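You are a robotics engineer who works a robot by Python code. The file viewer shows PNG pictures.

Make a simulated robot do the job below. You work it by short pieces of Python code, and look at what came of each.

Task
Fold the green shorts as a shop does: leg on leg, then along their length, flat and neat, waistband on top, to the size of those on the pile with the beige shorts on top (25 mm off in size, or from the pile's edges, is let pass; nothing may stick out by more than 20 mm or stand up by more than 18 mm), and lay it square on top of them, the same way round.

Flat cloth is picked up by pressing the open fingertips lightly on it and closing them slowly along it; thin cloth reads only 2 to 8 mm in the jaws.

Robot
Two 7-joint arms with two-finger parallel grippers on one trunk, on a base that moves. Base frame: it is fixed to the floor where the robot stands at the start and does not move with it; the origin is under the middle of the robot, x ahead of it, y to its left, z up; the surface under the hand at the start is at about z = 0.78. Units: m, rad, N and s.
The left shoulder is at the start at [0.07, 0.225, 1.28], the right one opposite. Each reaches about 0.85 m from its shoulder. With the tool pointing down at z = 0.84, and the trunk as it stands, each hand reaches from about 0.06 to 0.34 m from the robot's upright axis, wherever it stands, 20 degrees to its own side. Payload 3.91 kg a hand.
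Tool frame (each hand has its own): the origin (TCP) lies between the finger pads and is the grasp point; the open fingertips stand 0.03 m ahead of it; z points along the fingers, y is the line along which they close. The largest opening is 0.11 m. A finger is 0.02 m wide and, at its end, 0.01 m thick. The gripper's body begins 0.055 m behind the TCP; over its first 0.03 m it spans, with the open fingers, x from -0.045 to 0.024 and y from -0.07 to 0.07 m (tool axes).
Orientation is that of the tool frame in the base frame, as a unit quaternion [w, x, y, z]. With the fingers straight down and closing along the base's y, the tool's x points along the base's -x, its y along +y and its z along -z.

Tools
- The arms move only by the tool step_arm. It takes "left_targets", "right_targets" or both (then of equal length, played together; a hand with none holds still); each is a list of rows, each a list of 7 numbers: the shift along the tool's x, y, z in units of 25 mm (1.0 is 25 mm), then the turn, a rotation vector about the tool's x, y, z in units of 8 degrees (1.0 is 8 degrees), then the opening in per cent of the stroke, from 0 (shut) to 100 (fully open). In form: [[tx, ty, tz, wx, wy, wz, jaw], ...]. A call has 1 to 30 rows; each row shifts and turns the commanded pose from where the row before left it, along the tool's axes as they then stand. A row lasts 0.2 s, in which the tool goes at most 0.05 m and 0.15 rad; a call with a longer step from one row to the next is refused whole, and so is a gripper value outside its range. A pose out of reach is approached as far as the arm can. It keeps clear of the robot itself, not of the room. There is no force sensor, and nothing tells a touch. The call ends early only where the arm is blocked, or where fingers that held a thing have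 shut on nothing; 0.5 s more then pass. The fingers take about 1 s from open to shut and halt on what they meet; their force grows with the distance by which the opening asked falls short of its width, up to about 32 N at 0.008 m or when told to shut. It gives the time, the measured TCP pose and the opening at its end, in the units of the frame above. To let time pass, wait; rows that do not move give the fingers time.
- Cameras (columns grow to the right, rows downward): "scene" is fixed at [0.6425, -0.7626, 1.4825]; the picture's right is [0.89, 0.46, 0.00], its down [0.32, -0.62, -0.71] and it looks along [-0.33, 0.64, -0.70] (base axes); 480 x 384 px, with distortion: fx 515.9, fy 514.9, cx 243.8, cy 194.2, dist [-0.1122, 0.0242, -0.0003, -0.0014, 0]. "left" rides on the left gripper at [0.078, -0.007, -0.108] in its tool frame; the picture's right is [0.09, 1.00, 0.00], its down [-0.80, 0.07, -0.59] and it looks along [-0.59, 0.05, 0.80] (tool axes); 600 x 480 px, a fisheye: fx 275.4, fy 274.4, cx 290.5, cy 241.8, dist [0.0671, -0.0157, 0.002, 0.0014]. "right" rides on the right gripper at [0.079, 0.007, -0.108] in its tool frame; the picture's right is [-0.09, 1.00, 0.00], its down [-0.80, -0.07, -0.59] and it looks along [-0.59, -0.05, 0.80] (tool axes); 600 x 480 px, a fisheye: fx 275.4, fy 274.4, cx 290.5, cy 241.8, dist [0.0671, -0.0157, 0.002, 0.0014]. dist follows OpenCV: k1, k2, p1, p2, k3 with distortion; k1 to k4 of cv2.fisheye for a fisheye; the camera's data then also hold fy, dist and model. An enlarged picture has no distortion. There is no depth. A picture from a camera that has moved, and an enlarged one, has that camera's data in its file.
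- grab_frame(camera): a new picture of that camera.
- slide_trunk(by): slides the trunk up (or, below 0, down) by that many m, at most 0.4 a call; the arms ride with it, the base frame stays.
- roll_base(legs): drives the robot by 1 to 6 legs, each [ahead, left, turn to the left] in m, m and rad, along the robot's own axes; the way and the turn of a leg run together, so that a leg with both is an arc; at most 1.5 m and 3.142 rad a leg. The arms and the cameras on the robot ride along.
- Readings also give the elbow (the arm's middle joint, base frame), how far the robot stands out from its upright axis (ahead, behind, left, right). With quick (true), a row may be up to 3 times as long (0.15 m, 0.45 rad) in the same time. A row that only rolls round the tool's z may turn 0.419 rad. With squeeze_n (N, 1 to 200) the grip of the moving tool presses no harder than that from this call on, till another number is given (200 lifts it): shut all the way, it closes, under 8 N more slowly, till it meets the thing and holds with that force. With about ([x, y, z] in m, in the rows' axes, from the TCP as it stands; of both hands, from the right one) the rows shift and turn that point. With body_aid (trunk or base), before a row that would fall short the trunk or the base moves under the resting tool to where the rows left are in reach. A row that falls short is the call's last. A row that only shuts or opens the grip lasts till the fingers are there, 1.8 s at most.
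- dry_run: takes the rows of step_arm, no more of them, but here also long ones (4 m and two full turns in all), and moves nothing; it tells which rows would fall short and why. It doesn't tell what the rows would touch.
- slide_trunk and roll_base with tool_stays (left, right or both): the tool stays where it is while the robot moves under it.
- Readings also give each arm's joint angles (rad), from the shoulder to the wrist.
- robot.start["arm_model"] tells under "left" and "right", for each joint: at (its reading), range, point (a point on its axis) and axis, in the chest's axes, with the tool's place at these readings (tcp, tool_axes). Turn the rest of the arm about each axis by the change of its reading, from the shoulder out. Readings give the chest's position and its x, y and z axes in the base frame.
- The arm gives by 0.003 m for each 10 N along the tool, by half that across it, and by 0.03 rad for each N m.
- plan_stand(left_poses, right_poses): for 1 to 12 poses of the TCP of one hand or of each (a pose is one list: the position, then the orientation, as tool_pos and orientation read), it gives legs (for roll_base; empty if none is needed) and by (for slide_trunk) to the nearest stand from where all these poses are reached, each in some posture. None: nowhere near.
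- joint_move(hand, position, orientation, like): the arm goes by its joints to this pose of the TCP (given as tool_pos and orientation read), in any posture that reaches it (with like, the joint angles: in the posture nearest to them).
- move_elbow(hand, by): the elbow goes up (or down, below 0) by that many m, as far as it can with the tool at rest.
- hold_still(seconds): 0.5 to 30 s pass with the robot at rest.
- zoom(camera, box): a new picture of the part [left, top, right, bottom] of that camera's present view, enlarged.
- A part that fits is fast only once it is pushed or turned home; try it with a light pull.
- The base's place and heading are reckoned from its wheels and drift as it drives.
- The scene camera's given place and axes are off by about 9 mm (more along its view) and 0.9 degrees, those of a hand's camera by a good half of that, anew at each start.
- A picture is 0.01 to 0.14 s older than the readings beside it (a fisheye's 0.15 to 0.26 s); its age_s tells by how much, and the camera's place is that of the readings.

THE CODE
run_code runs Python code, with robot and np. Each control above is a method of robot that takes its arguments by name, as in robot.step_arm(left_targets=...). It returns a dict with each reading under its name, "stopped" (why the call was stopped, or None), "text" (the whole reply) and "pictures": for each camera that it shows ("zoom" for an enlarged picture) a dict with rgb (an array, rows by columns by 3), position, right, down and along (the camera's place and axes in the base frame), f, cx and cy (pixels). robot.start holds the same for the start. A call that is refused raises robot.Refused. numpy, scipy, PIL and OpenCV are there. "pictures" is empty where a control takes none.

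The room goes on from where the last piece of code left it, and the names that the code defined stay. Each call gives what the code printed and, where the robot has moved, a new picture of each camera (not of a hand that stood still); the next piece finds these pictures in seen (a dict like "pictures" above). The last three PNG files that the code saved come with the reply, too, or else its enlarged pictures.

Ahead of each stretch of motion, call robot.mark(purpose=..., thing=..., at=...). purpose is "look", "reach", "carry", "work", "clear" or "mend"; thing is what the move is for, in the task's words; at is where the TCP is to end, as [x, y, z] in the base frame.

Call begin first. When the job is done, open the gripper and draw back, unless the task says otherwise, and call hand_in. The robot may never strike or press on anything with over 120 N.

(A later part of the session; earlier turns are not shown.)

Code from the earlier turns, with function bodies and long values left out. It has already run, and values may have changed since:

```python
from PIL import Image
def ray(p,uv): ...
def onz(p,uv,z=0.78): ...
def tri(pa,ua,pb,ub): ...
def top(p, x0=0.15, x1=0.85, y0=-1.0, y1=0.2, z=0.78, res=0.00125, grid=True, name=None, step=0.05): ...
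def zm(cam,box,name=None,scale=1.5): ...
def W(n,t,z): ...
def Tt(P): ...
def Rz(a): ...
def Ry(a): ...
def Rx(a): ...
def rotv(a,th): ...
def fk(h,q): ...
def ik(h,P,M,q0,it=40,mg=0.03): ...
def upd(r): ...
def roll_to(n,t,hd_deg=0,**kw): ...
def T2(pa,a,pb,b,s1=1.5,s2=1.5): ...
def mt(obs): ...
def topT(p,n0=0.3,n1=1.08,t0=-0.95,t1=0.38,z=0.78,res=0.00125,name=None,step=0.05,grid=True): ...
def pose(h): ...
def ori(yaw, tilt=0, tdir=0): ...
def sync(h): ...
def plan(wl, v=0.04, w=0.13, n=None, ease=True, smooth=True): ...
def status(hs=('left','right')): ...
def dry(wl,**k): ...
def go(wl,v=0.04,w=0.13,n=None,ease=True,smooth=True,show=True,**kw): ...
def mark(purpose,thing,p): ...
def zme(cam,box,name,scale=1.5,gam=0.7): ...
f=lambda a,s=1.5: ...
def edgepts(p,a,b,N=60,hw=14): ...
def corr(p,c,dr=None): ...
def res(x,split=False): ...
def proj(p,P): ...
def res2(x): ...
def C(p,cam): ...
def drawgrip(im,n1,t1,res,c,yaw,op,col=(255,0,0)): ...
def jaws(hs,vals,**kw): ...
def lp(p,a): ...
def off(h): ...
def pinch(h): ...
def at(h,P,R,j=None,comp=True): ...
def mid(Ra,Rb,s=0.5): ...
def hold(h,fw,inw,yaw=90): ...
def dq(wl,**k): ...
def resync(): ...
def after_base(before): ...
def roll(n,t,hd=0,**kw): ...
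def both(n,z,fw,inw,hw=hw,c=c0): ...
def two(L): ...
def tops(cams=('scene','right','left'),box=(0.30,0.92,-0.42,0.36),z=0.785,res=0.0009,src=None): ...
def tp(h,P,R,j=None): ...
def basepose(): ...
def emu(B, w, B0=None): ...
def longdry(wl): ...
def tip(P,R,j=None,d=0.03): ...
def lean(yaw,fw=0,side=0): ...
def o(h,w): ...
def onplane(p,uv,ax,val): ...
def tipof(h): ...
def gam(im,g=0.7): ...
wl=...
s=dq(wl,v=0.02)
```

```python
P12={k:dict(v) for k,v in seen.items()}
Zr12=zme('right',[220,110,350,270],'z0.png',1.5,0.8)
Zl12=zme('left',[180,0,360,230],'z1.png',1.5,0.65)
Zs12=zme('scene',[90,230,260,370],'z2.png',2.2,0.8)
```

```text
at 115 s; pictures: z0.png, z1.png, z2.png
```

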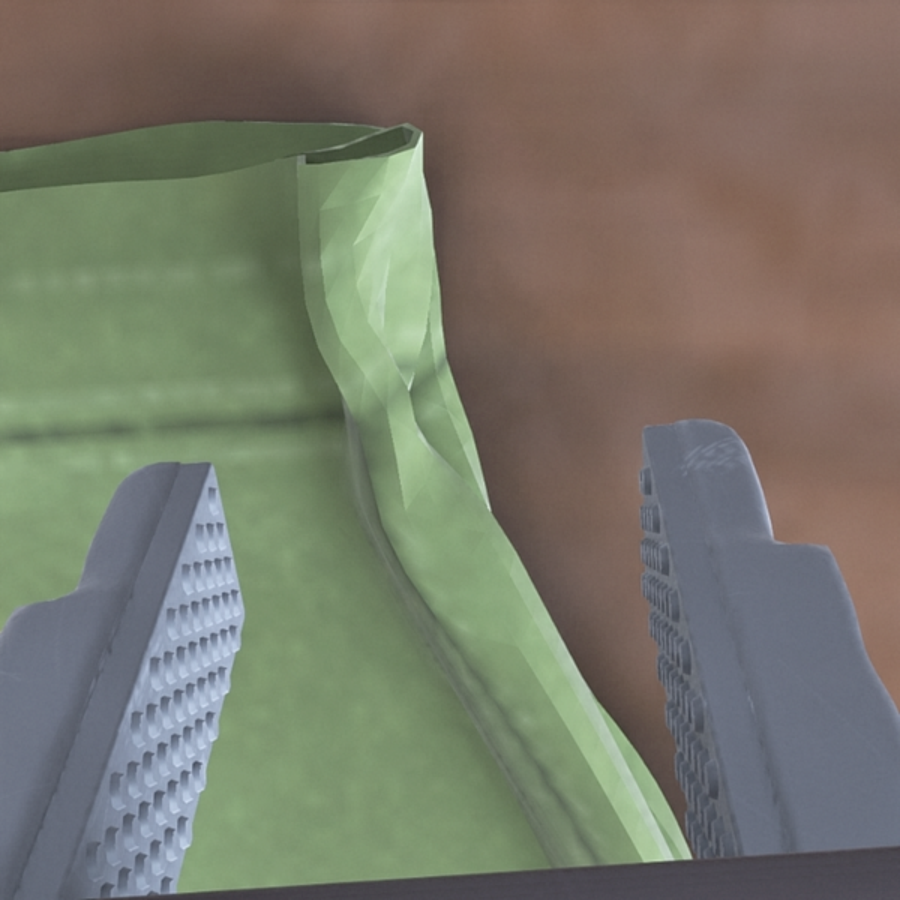

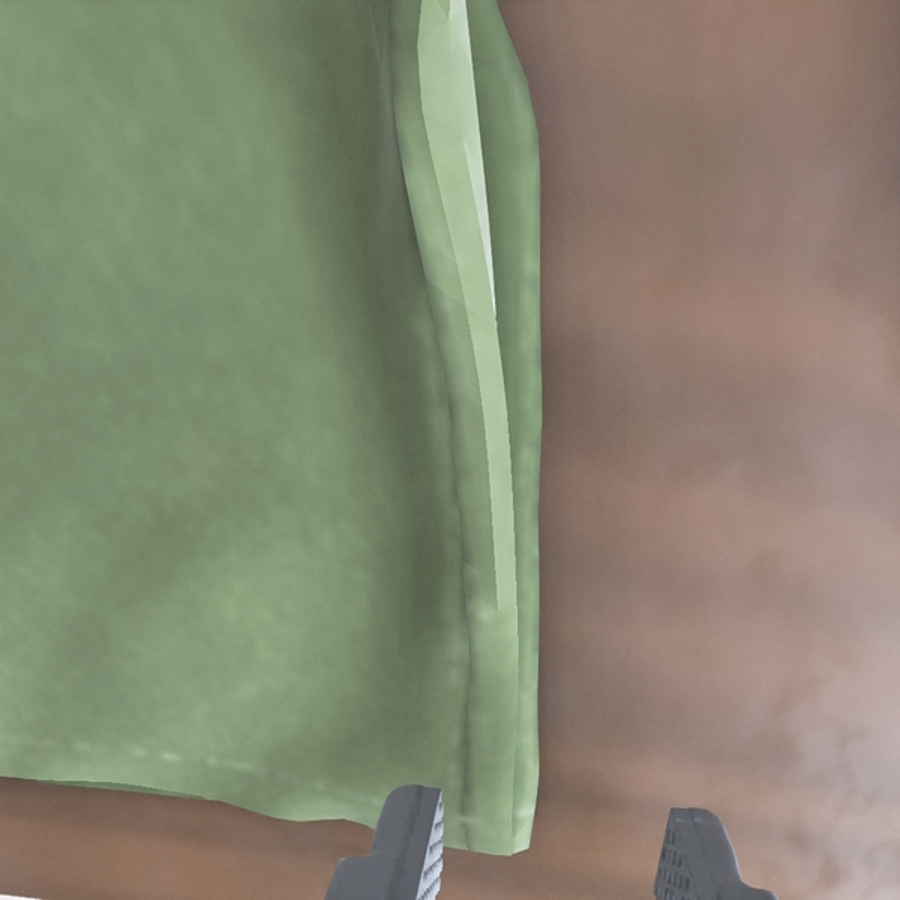

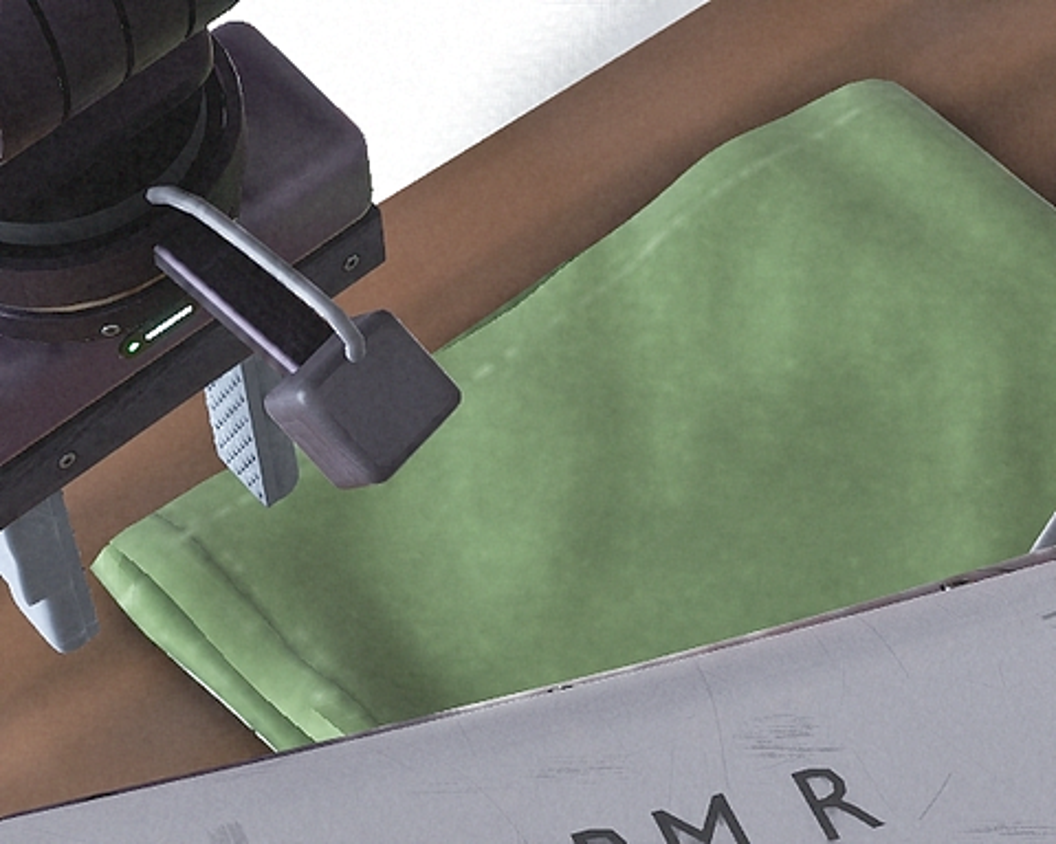

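```python
OFF={h:off(h) for h in('left','right')}
wl={'left':[o('left',tip((0.53,-0.31,0.875),ori(235),80)),o('left',tip((0.585,-0.272,0.85),ori(285),100))],
    'right':[o('right',tip((0.825,-0.22,0.875),ori(148),80)),o('right',tip((0.805,-0.195,0.85),ori(112),100))]}
s=dq(wl,w=0.145);print(s)
if s=='ok':
    mark('reach','green shorts, turned-over side seam',(0.805,-0.195,0.88))
    r=go(wl,w=0.145)
```

```text
ok
left p [ 0.5843 -0.2712  0.8794] err [-0.8  4.3  1.9] rot err [-0.2  0.1  0.3] open 0.1086 q [1.449, 0.251, -1.894, 1.756, -1.243, -0.182, 1.227] elbow [ 0.43 -0.05  1.24]
right p [ 0.8065 -0.1922  0.8791] err [ 0.1  4.8 -1.9] rot err [-0.5 -0.  -0.2] open 0.108 q [1.391, -0.166, -1.902, 0.422, -1.285, 0.188, 0.798] elbow [ 0.65 -0.43  1.22]
t 119.0 chest [ 0.27  -0.469  1.281] hd 30.5
at 119 s; pictures: scene, right, left
```

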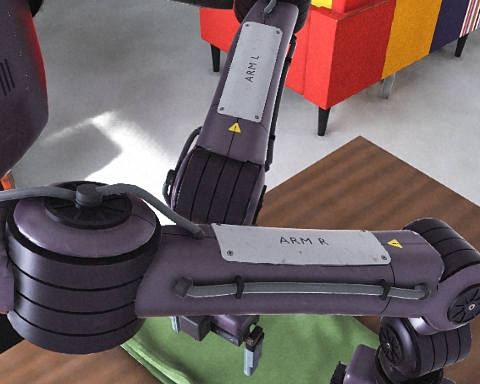

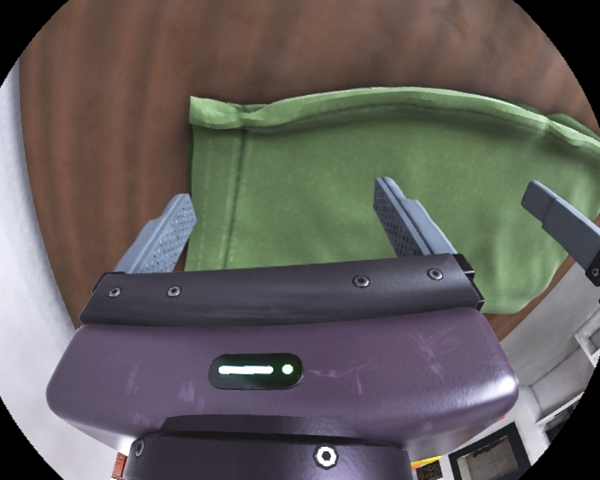

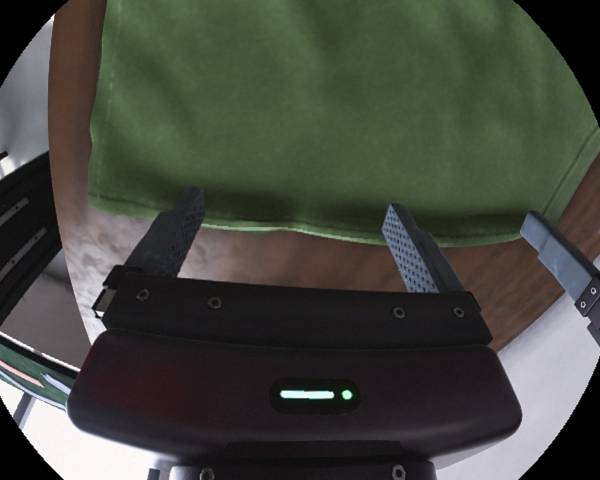

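```python
P13={k:dict(v) for k,v in seen.items()}
Zr13=zme('right',[170,70,330,190],'z0.png',1.5,0.8)
Zl13=zme('left',[330,170,600,280],'z1.png',1.8,0.6)
a=gam(topT(C(seen['right'],'right'),0.38,0.92,-0.40,-0.15,0.80,0.0006,step=0.025),0.8);b=gam(topT(C(seen['left'],'left'),0.38,0.92,-0.40,-0.15,0.80,0.0006,step=0.025),0.6)
Image.fromarray(np.hstack([a,b])).save('a.png')
```

```text
at 119 s; pictures: z0.png, z1.png, a.png
```

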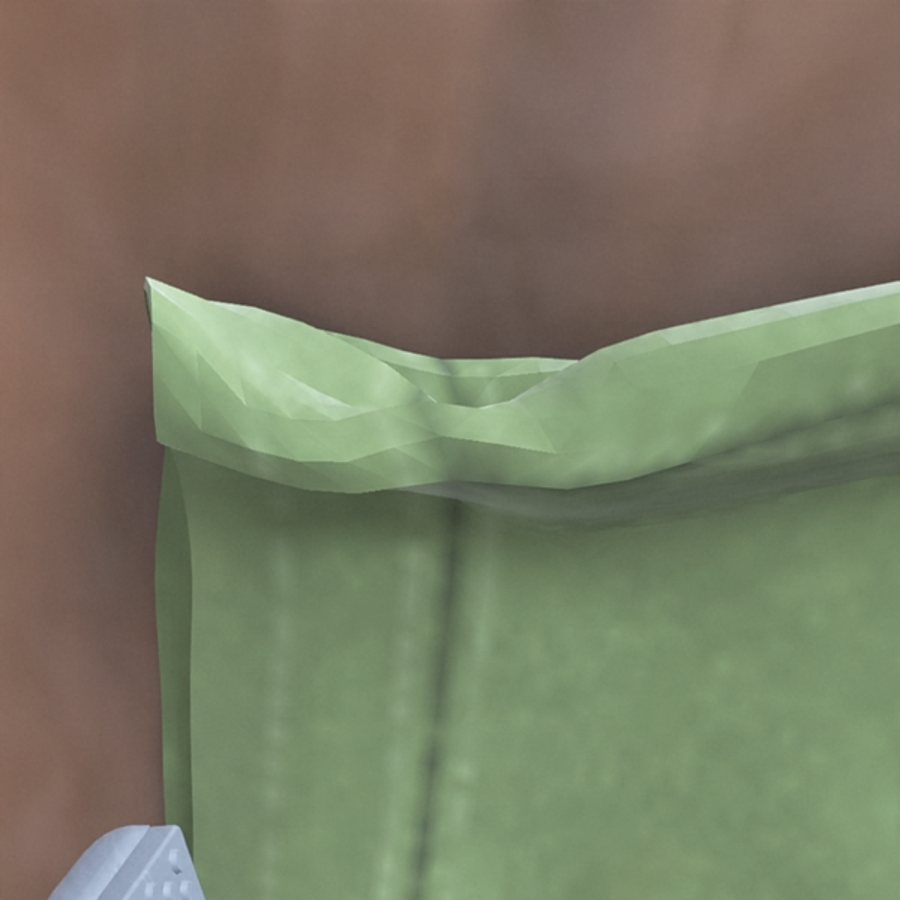

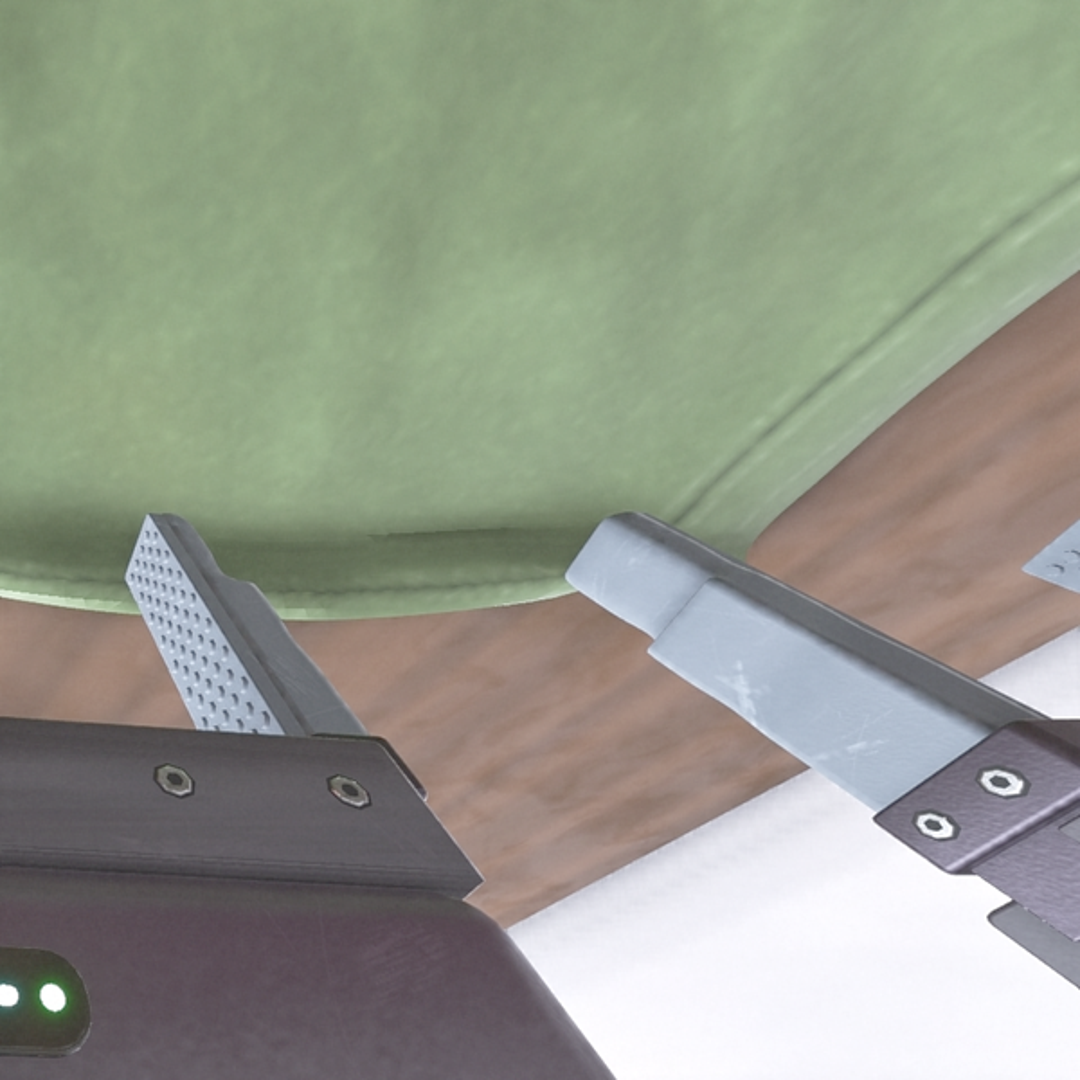

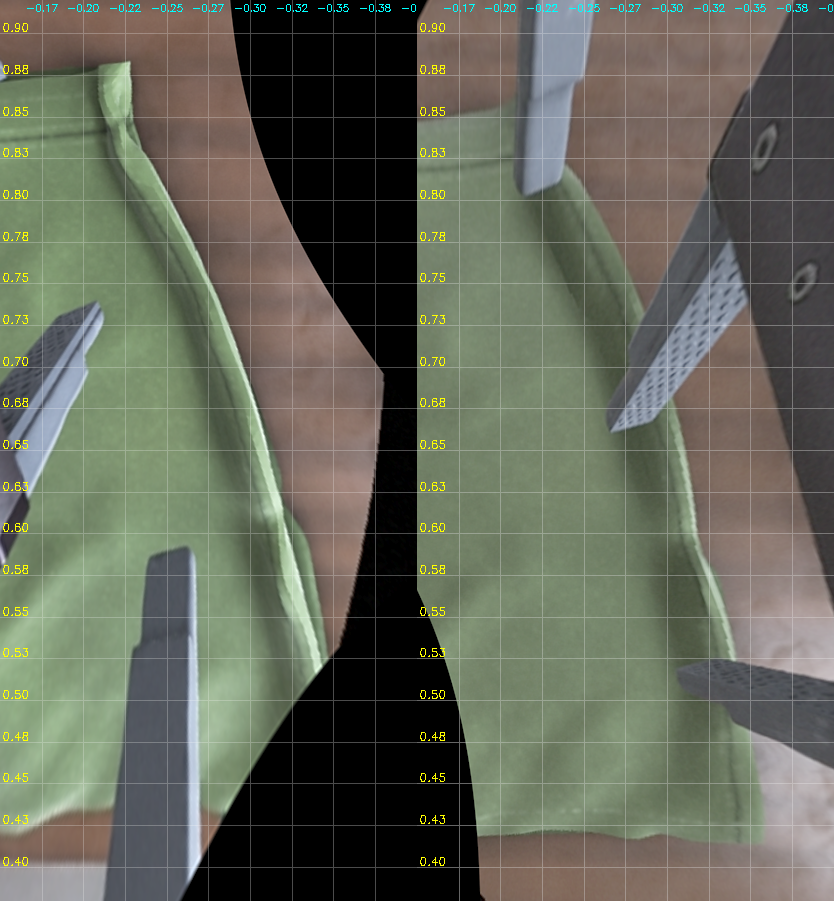

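```python
A=C(Zr12,'right');B=C(Zr13,'right')
for nm,a,b in(('seam top',(302,160),(158,440)),('outer',(422,133),(147,278)),('line base',(340,415),(455,505)),('line flat',(0,437),(425,860)),('line roll',(410,388),(440,402)),('low edge',(445,360),(445,358))):
    print(nm,mt([(A,f(a)),(B,f(b))]))
A=C(Zl12,'left');Sx=C(Zs12,'scene')
for nm,a,b in(('hem up',(511,855),(107,545)),('hem low',(530,850),(91,567)),('seam hem',(465,850),(152,513))):
    print(nm,mt([(A,f(a)),(Sx,f(b,2.2))]))
Zs13=zme('scene',[115,320,275,384],'z0.png',2.2,0.8)
Zl13b=zme('left',[80,150,330,260],'z1.png',1.8,0.6)
```

```text
seam top (array([ 0.8803, -0.2095,  0.8006]), [[-1.0, -0.2], [0.2, -1.2]])
outer (array([ 0.8837, -0.2273,  0.7985]), [[-0.2, -0.1], [0.0, -0.3]])
line base (array([ 0.8419, -0.2114,  0.7947]), [[-0.2, -0.1], [0.1, -0.3]])
line flat (array([ 0.836 , -0.1508,  0.7896]), [[7.7, -0.5], [-2.1, 7.3]])
line roll (array([ 0.8464, -0.2234,  0.795 ]), [[0.7, -0.1], [-0.3, 0.8]])
low edge (array([ 0.8483, -0.2264,  0.7808]), [[0.9, -0.0], [-0.4, 1.1]])
hem up (array([ 0.4304, -0.3541,  0.822 ]), [[0.4, -1.3], [-0.4, -1.0]])
hem low (array([ 0.4302, -0.3595,  0.8178]), [[0.4, -1.8], [-0.6, -1.4]])
seam hem (array([ 0.4303, -0.341 ,  0.8228]), [[0.3, -0.9], [-0.2, -0.7]])
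at 119 s; pictures: z0.png, z1.png
```

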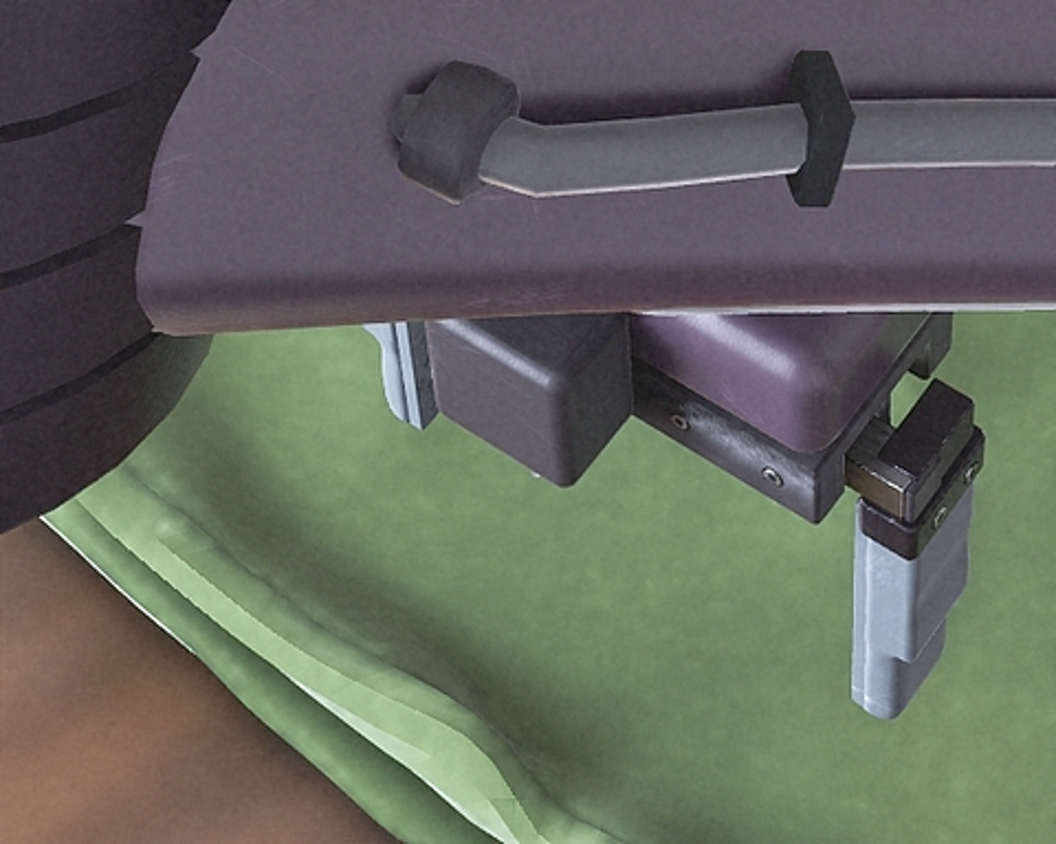

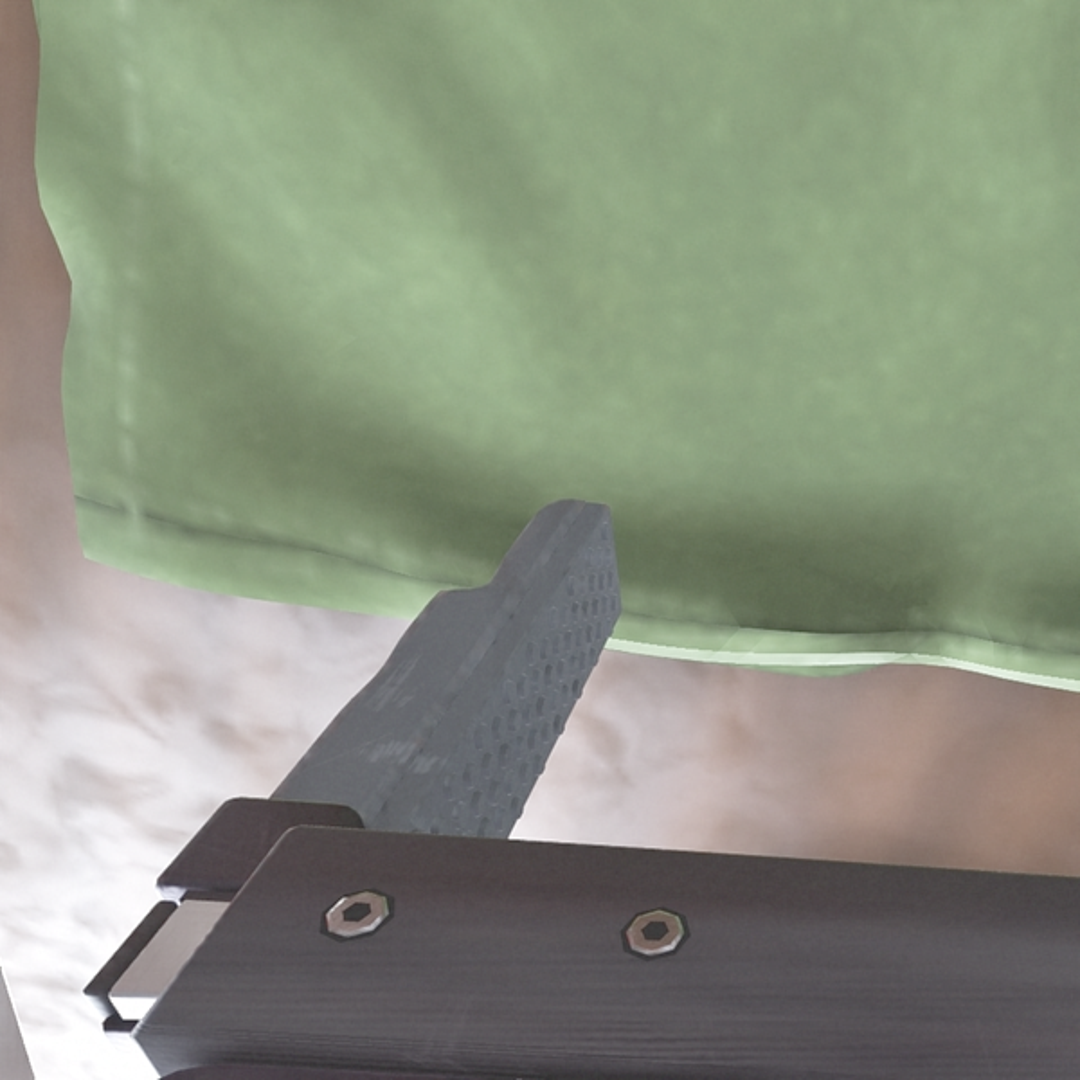

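```python
OFF={h:off(h) for h in('left','right')};OFF['right'][1]=0.003
wl={'left':[o('left',tip((0.600,-0.268,0.80),ori(285),100)),o('left',tip((0.603,-0.280,0.7935),ori(285),100)),o('left',tip((0.615,-0.325,0.7935),ori(285),100))],
    'right':[o('right',tip((0.797,-0.196,0.80),ori(110,5,45),100)),o('right',tip((0.800,-0.207,0.7925),ori(110,5,45),100)),o('right',tip((0.810,-0.257,0.7925),ori(110),100))]}
s=dq(wl,v=0.013);print(s)
if s=='ok':
    mark('work','green shorts: smooth the side seam',(0.81,-0.257,0.8225))
    r=go(wl,v=0.013)
    print(tipof('left'),tipof('right'))
```

```text
ok
left p [ 0.6155 -0.3261  0.8241] err [-0.4  3.2  2.5] rot err [-0.2  0.2  0.1] open 0.1086 q [1.328, 0.019, -1.939, 1.471, -1.175, -0.206, 1.187] elbow [ 0.47 -0.11  1.2 ]
right p [ 0.8084 -0.2582  0.8229] err [-1.5  1.8 -1.5] rot err [-0.4 -0.1 -0.1] open 0.108 q [1.309, 0.131, -1.824, 0.805, -1.19, -0.002, 0.892] elbow [ 0.7 -0.5  1.2]
t 122.1 chest [ 0.27 -0.47  1.28] hd 30.5
[ 0.61536988 -0.32621001  0.7941003 ] [ 0.80846727 -0.25844349  0.79290078]
at 122 s; pictures: scene, right, left
```

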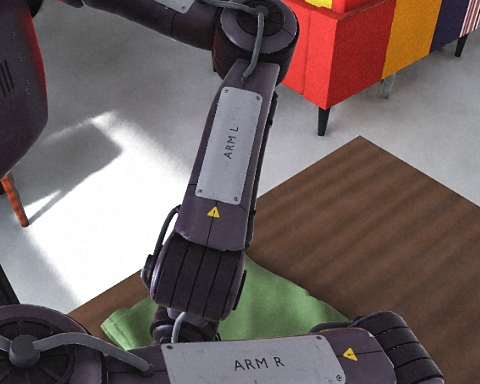

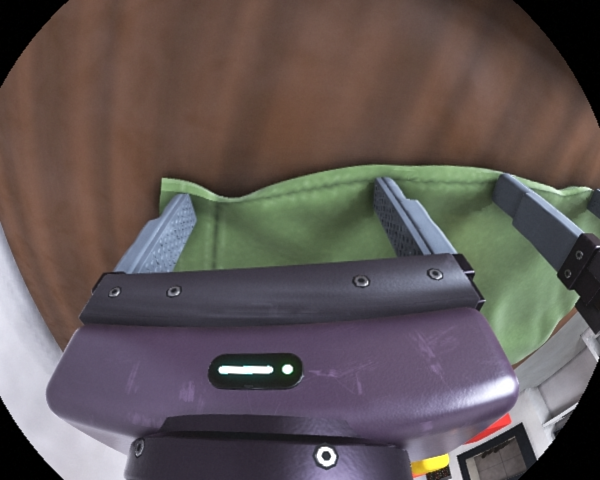

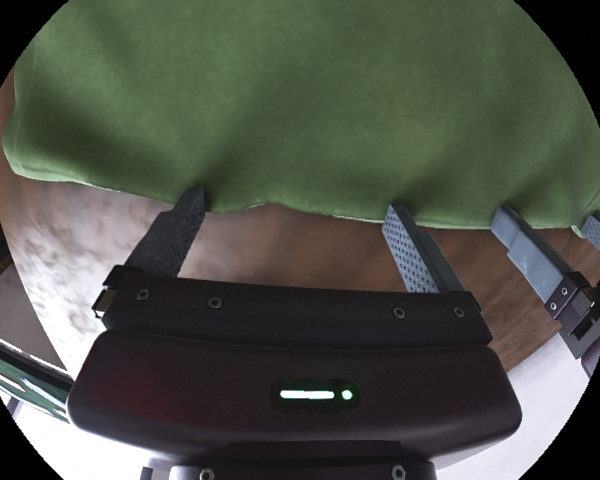

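```python
P14={k:dict(v) for k,v in seen.items()}
Zr14=zme('right',[140,130,420,270],'z0.png',1.8,0.8)
Zl14=zme('left',[150,150,450,270],'z1.png',1.8,0.6)
a=gam(topT(C(seen['right'],'right'),0.38,0.92,-0.40,-0.15,0.793,0.0006,step=0.025),0.8);b=gam(topT(C(seen['left'],'left'),0.38,0.92,-0.40,-0.15,0.793,0.0006,step=0.025),0.6)
Image.fromarray(np.hstack([a,b])).save('a.png')
```

```text
at 122 s; pictures: z0.png, z1.png, a.png
```

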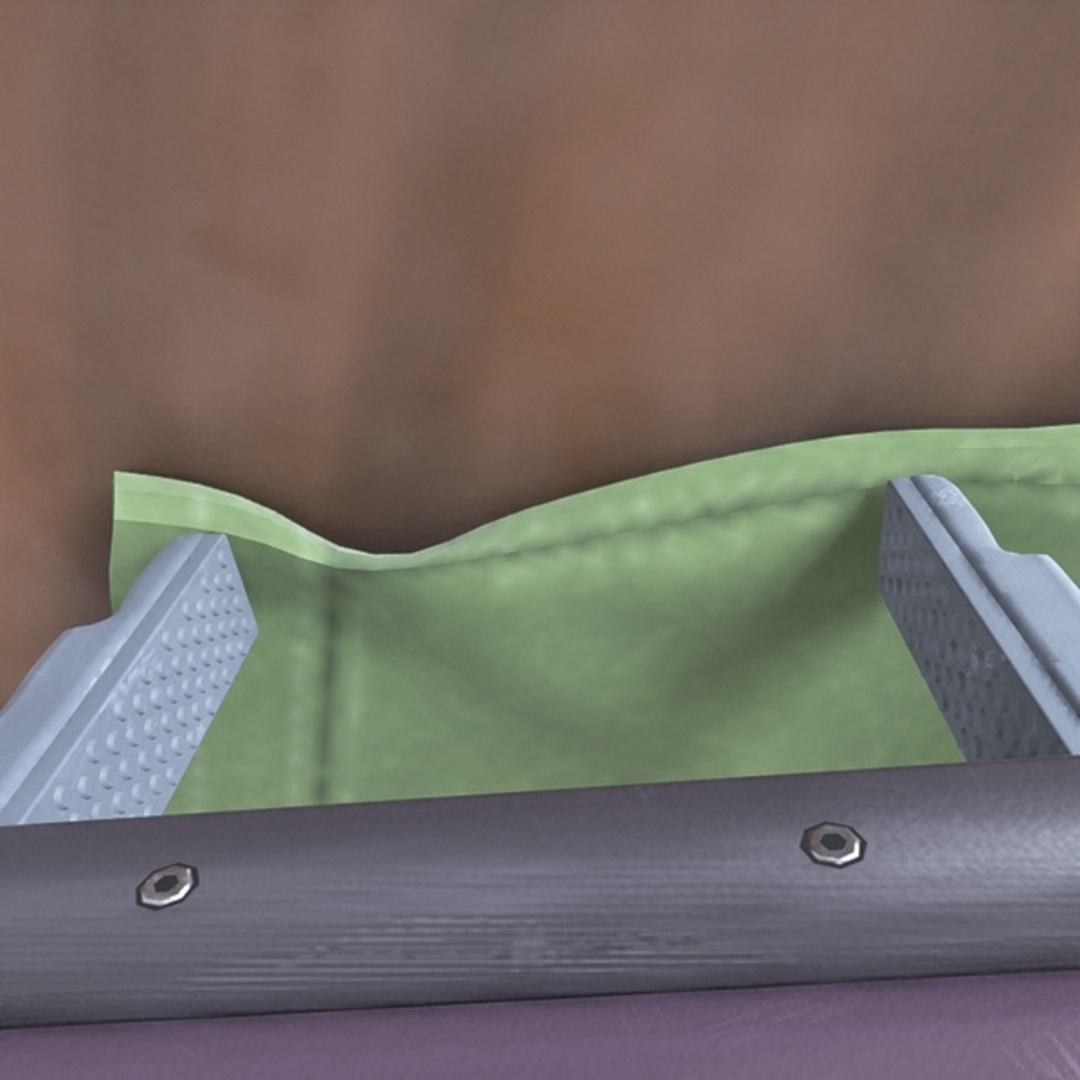

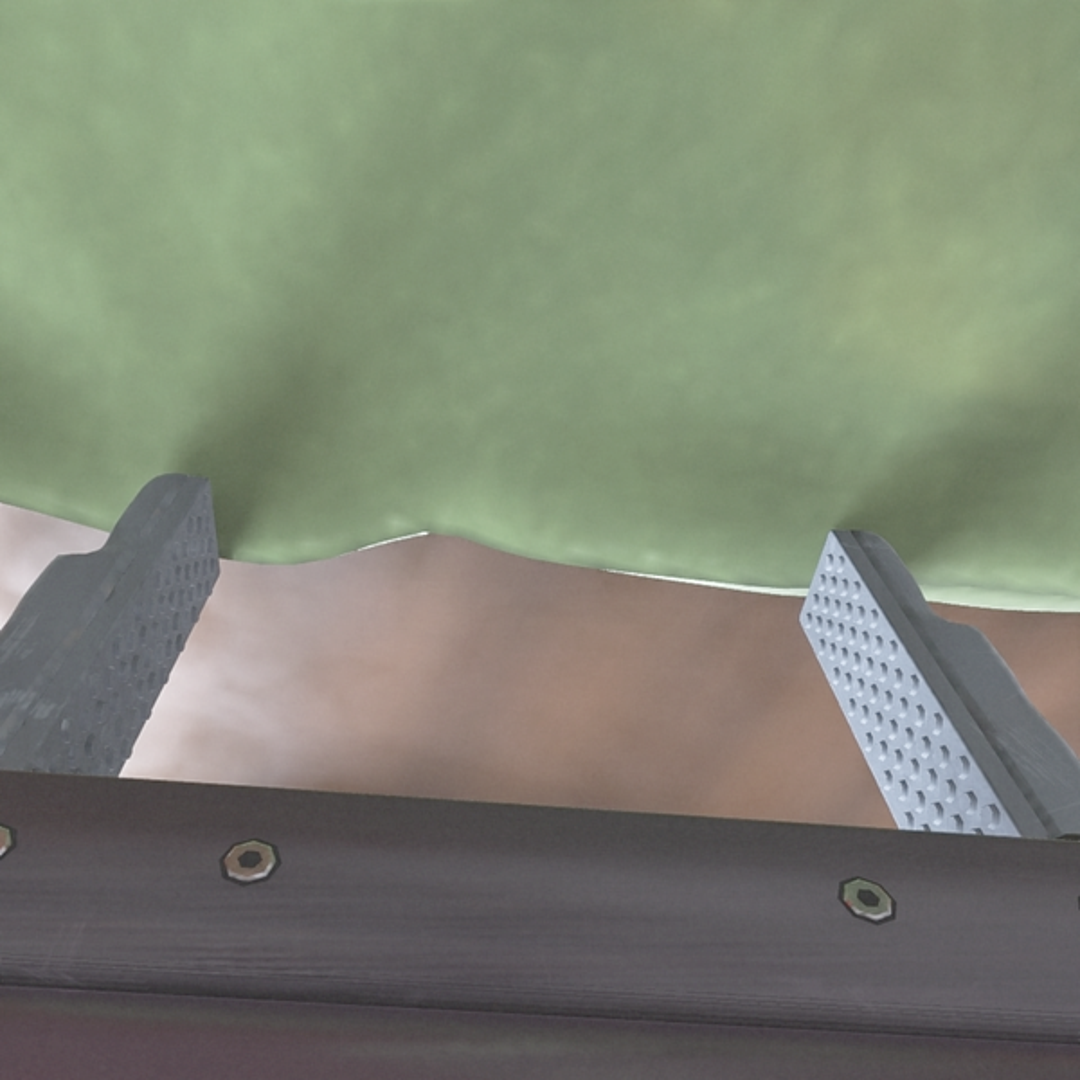

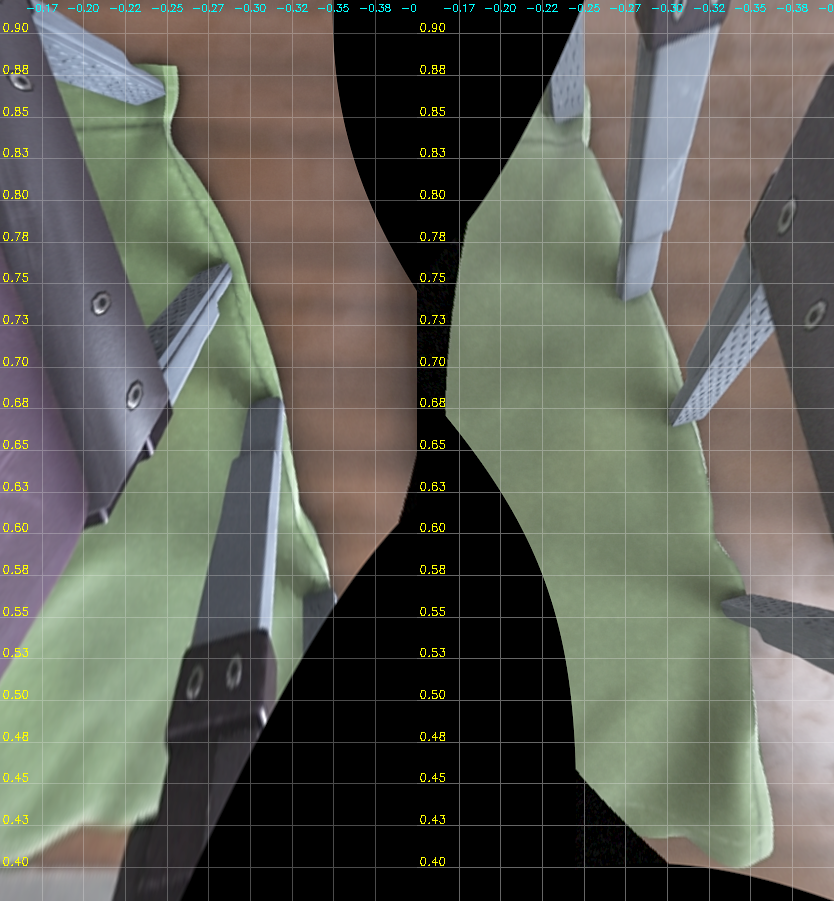

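```python
wl={'left':[o('left',tip((0.615,-0.325,0.7935),ori(285),100)),o('left',tip((0.615,-0.325,0.783),ori(285),100))],
    'right':[o('right',tip((0.810,-0.268,0.790),ori(110),100)),o('right',tip((0.810,-0.268,0.781),ori(110),100))]}
r=go(wl,v=0.006)
print(tipof('left'),tipof('right'))
Zr14=zme('right',[140,130,420,270],'z0.png',1.5,0.8)
wl={'left':[o('left',tip((0.615,-0.327,0.81),ori(285),100)),o('left',tip((0.60,-0.31,0.88),ori(280),100))],
    'right':[o('right',tip((0.810,-0.270,0.81),ori(110),100)),o('right',tip((0.79,-0.255,0.88),ori(105),100))]}
mark('clear','green shorts',(0.79,-0.255,0.91))
r=go(wl,v=0.03)
```

```text
left p [ 0.6154 -0.3263  0.8145] err [-0.4  3.1  3.4] rot err [-0.2  0.2  0.3] open 0.1086 q [1.309, 0.012, -1.951, 1.443, -1.155, -0.211, 1.171] elbow [ 0.47 -0.11  1.2 ]
right p [ 0.8085 -0.2692  0.8146] err [-1.5  1.8  1.7] rot err [-0.2 -0.2 -0.1] open 0.108 q [1.293, 0.169, -1.822, 0.843, -1.169, -0.019, 0.89] elbow [ 0.7  -0.51  1.19]
t 123.3 chest [ 0.269 -0.47   1.28 ] hd 30.5
[ 0.61531382 -0.32633996  0.7845003 ] [ 0.80855229 -0.26929038  0.7846003 ]
left p [ 0.6008 -0.3106  0.9105] err [0.  3.7 2.4] rot err [-0.2 -0.   0.5] open 0.1086 q [1.536, 0.12, -1.88, 1.735, -1.264, -0.087, 1.257] elbow [ 0.46 -0.08  1.26]
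right p [ 0.7883 -0.2564  0.9105] err [-1.7  1.6 -1.4] rot err [-0.1 -0.1 -0.2] open 0.108 q [1.499, 0.243, -1.824, 1.138, -1.293, 0.042, 1.183] elbow [ 0.72 -0.53  1.25]
t 124.9 chest [ 0.271 -0.47   1.28 ] hd 30.5
at 125 s; pictures: scene, right, left, z0.png
```

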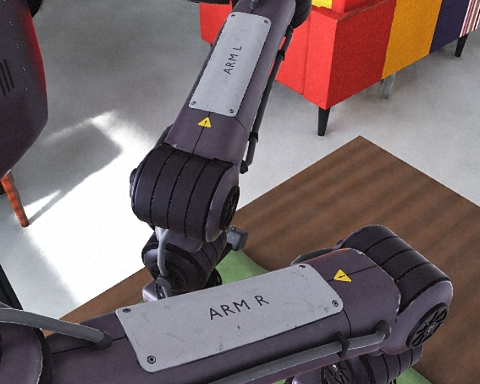

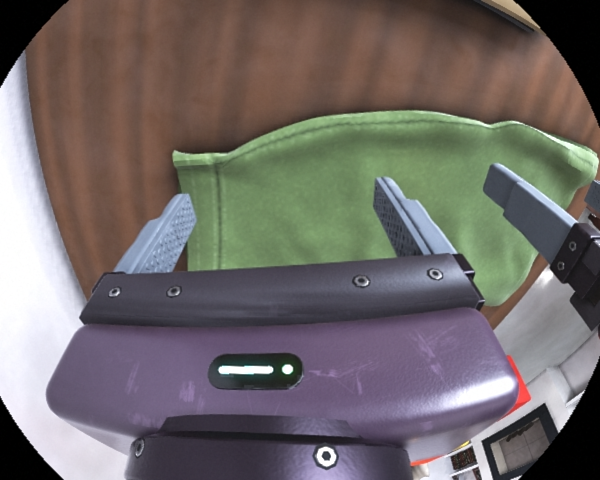

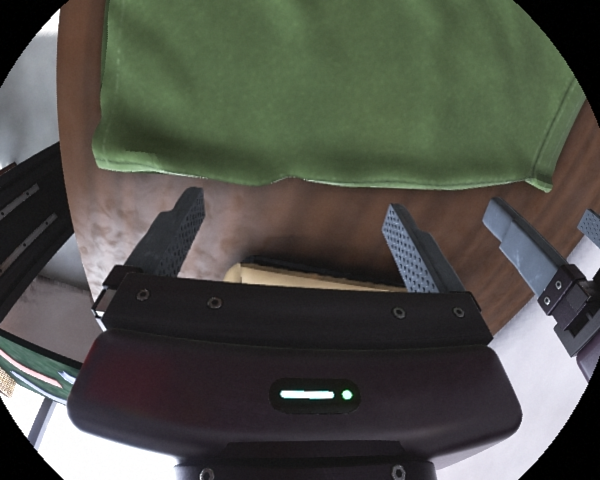

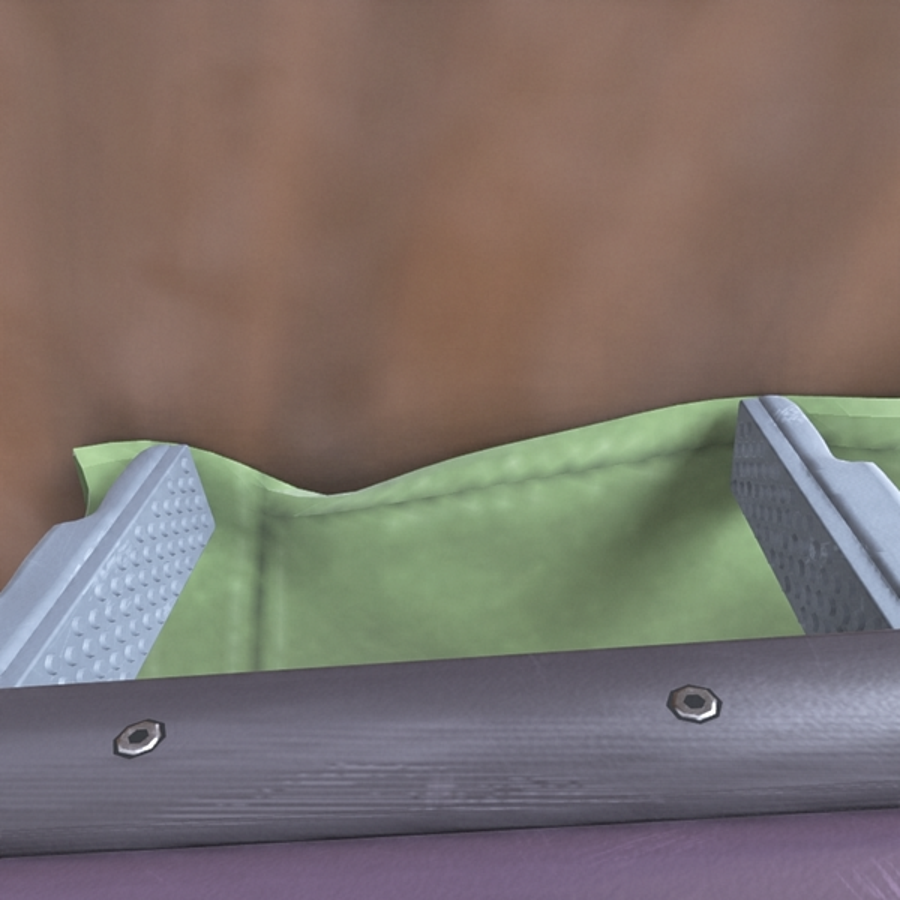

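```python
P15={k:dict(v) for k,v in seen.items()}
a=gam(topT(C(seen['right'],'right'),0.36,0.92,-0.42,-0.02,0.79,0.0006,step=0.025),0.8);b=gam(topT(C(seen['left'],'left'),0.36,0.92,-0.42,-0.02,0.79,0.0006,step=0.025),0.6)
Image.fromarray(np.hstack([a,b])).save('a.png')
Zr15=zme('right',[155,110,275,210],'z0.png',1.4,0.8)
Zl15=zme('left',[80,90,220,210],'z1.png',1.4,0.6)
```

```text
at 125 s; pictures: a.png, z0.png, z1.png
```

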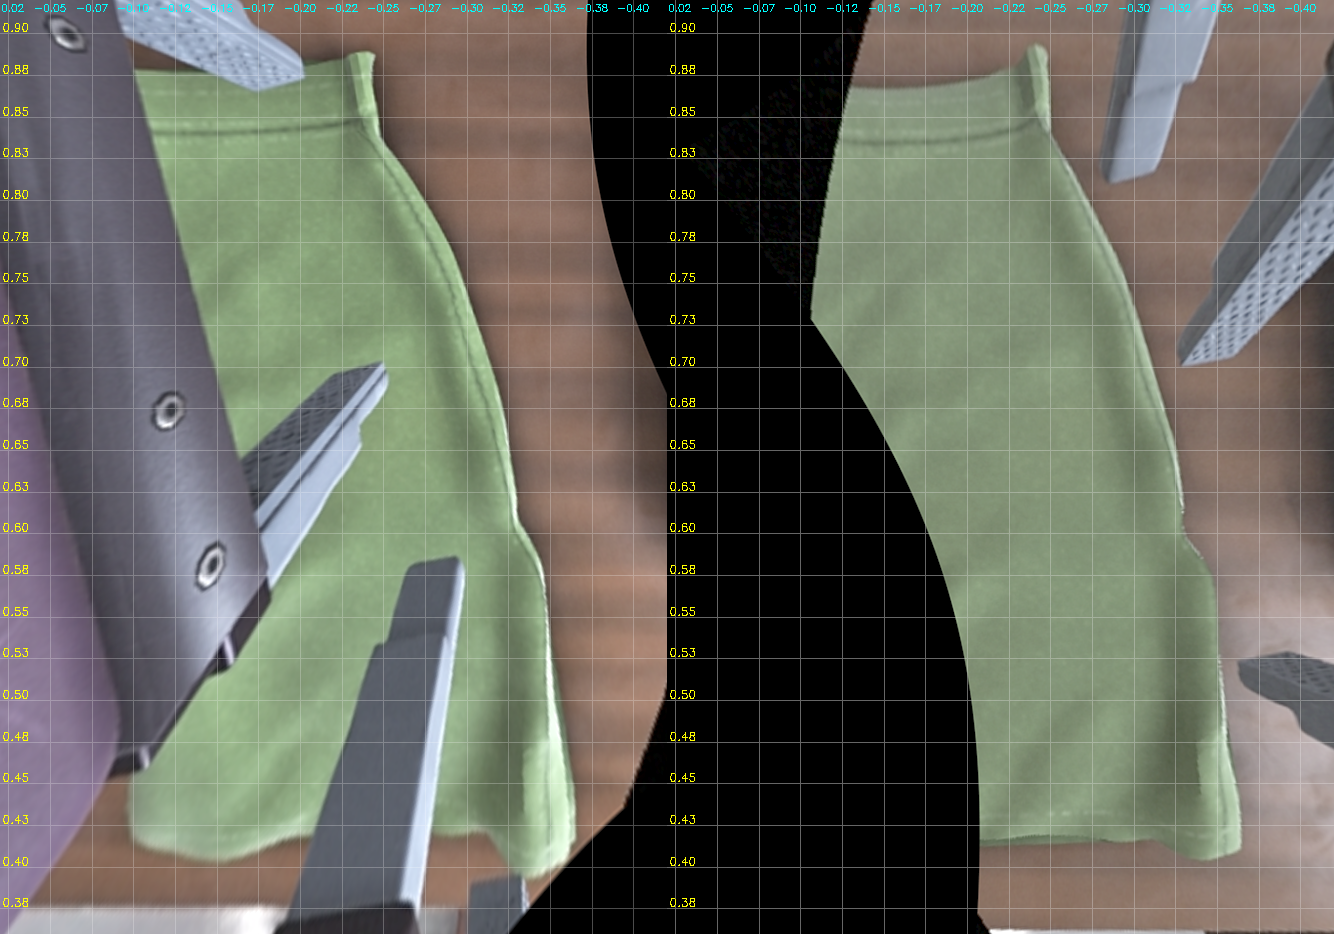

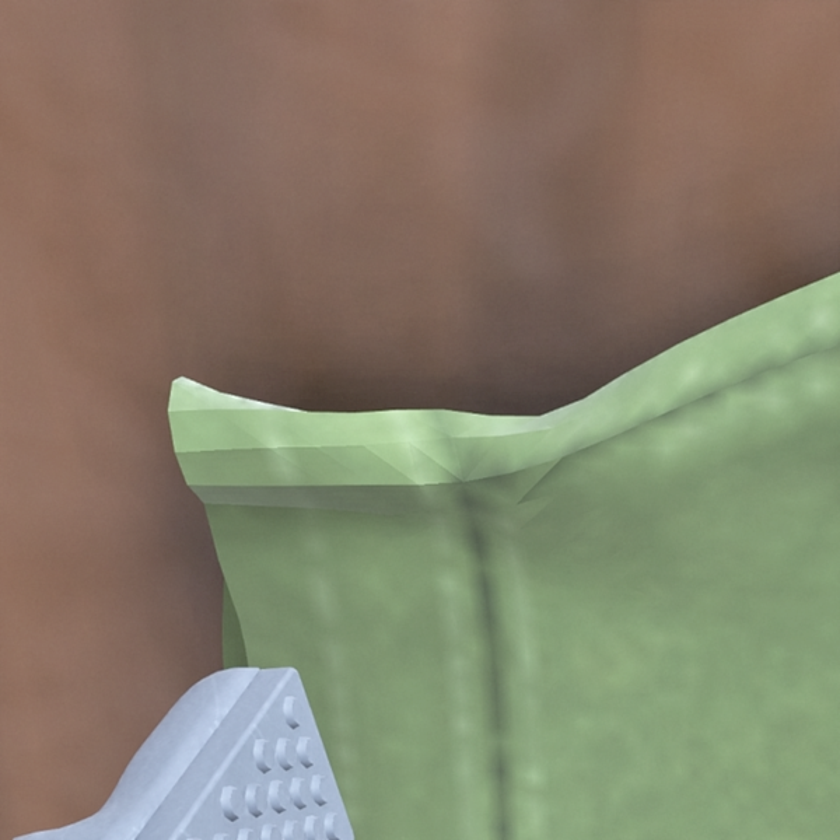

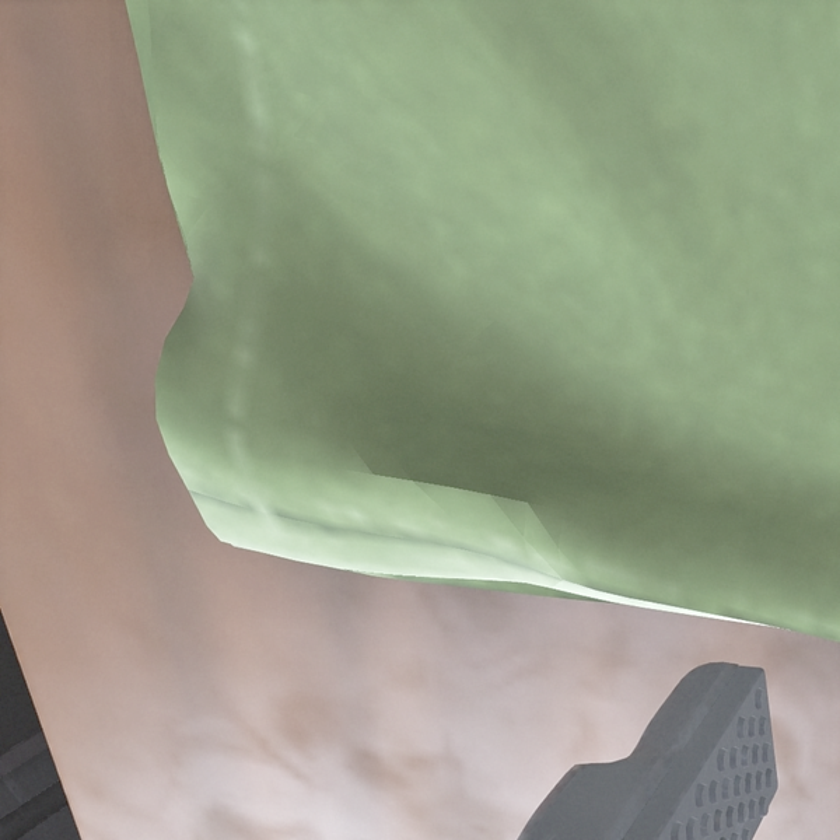

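```python
def ridge(z,j=None,dn=0): return tip((0.603+dn,-0.100,z),ori(273.6),j),tip((0.615+dn,-0.290,z),ori(93.6),j)
PF=np.array([0.854,-0.417,0]);PA=2.9
def onpile(s,z,tilt,j=None,wl_=0.045,wr_=0.235,dt=0):
    a=Rz(PA)@[0,-1,0];b=Rz(PA)@[-1,0,0]
    return tip(PF+a*s+b*wl_+[0,0,z],ori(180+PA,tilt,PA-90),j),tip(PF+a*s+b*wr_+[0,0,z],ori(PA,tilt,PA-90),j)
for BB in((0.24,-0.38,-30),(0.24,-0.38,-40),(0.25,-0.42,-30),(0.24,-0.33,-35),(0.24,-0.33,-45),(0.25,-0.36,-20)):
  for tl in (55,45):
    seq=[ridge(0.85,60),ridge(0.785),ridge(1.09,0)]
    pl=[onpile(0.25,1.10,15),onpile(0.34,1.07,25),onpile(0.2,0.95,40),onpile(0.03,0.825,tl),onpile(-0.03,0.85,tl)]
    wl={'left':[a for a,b in seq]+[emu(BB,a) for a,b in pl],'right':[b for a,b in seq]+[emu(BB,b) for a,b in pl]}
    print(BB,tl,' | '.join(l[:130] for l in longdry(wl).split('\n')))
```

```text
(0.24, -0.38, -30) 55 right hand would fall short: row 6, 7, 8 (row 6: the arm would meet the robot's body; short by 0.035 m and 0.052 rad; no clear pos
(0.24, -0.38, -30) 45 right hand would fall short: row 6, 7, 8 (row 6: the arm would meet the robot's body; short by 0.035 m and 0.052 rad; no clear pos
(0.24, -0.38, -40) 55 right hand would fall short: row 6, 7, 8 (row 6: the arm would meet the robot's body; short by 0.084 m and 0.122 rad; no clear pos
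(0.24, -0.38, -40) 45 right hand would fall short: row 6, 7, 8 (row 6: the arm would meet the robot's body; short by 0.084 m and 0.122 rad; no clear pos
(0.25, -0.42, -30) 55 right hand would fall short: row 6, 7, 8 (row 6: the arm would meet the robot's body; short by 0.059 m and 0.087 rad; no clear pos
(0.25, -0.42, -30) 45 right hand would fall short: row 6, 7, 8 (row 6: the arm would meet the robot's body; short by 0.059 m and 0.087 rad; no clear pos
(0.24, -0.33, -35) 55 right hand would fall short: row 6, 7, 8 (row 6: the arm would meet the robot's body; short by 0.023 m and 0.035 rad; no clear pos
(0.24, -0.33, -35) 45 right hand would fall short: row 6, 7, 8 (row 6: the arm would meet the robot's body; short by 0.023 m and 0.035 rad; no clear pos
(0.24, -0.33, -45) 55 right hand would fall short: row 6, 7, 8 (row 6: the arm would meet the robot's body; short by 0.084 m and 0.122 rad; no clear pos
(0.24, -0.33, -45) 45 right hand would fall short: row 6, 7, 8 (row 6: the arm would meet the robot's body; short by 0.084 m and 0.122 rad; no clear pos
(0.25, -0.36, -20) 55 left hand would fall short: row 5 (row 5: the arm would meet the robot's body; short by 0.045 m and 0.087 rad; another posture of  | right hand would fall short: row 7, 8 (row 7: the arm would meet the robot's body; short by 0.186 m and 0.227 rad; no clear postur
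(0.25, -0.36, -20) 45 left hand would fall short: row 5 (row 5: the arm would meet the robot's body; short by 0.045 m and 0.087 rad; another posture of  | right hand would fall short: row 7, 8 (row 7: the arm would meet the robot's body; short by 0.166 m and 0.07 rad; no clear posture
at 125 s; pictures: scene
```

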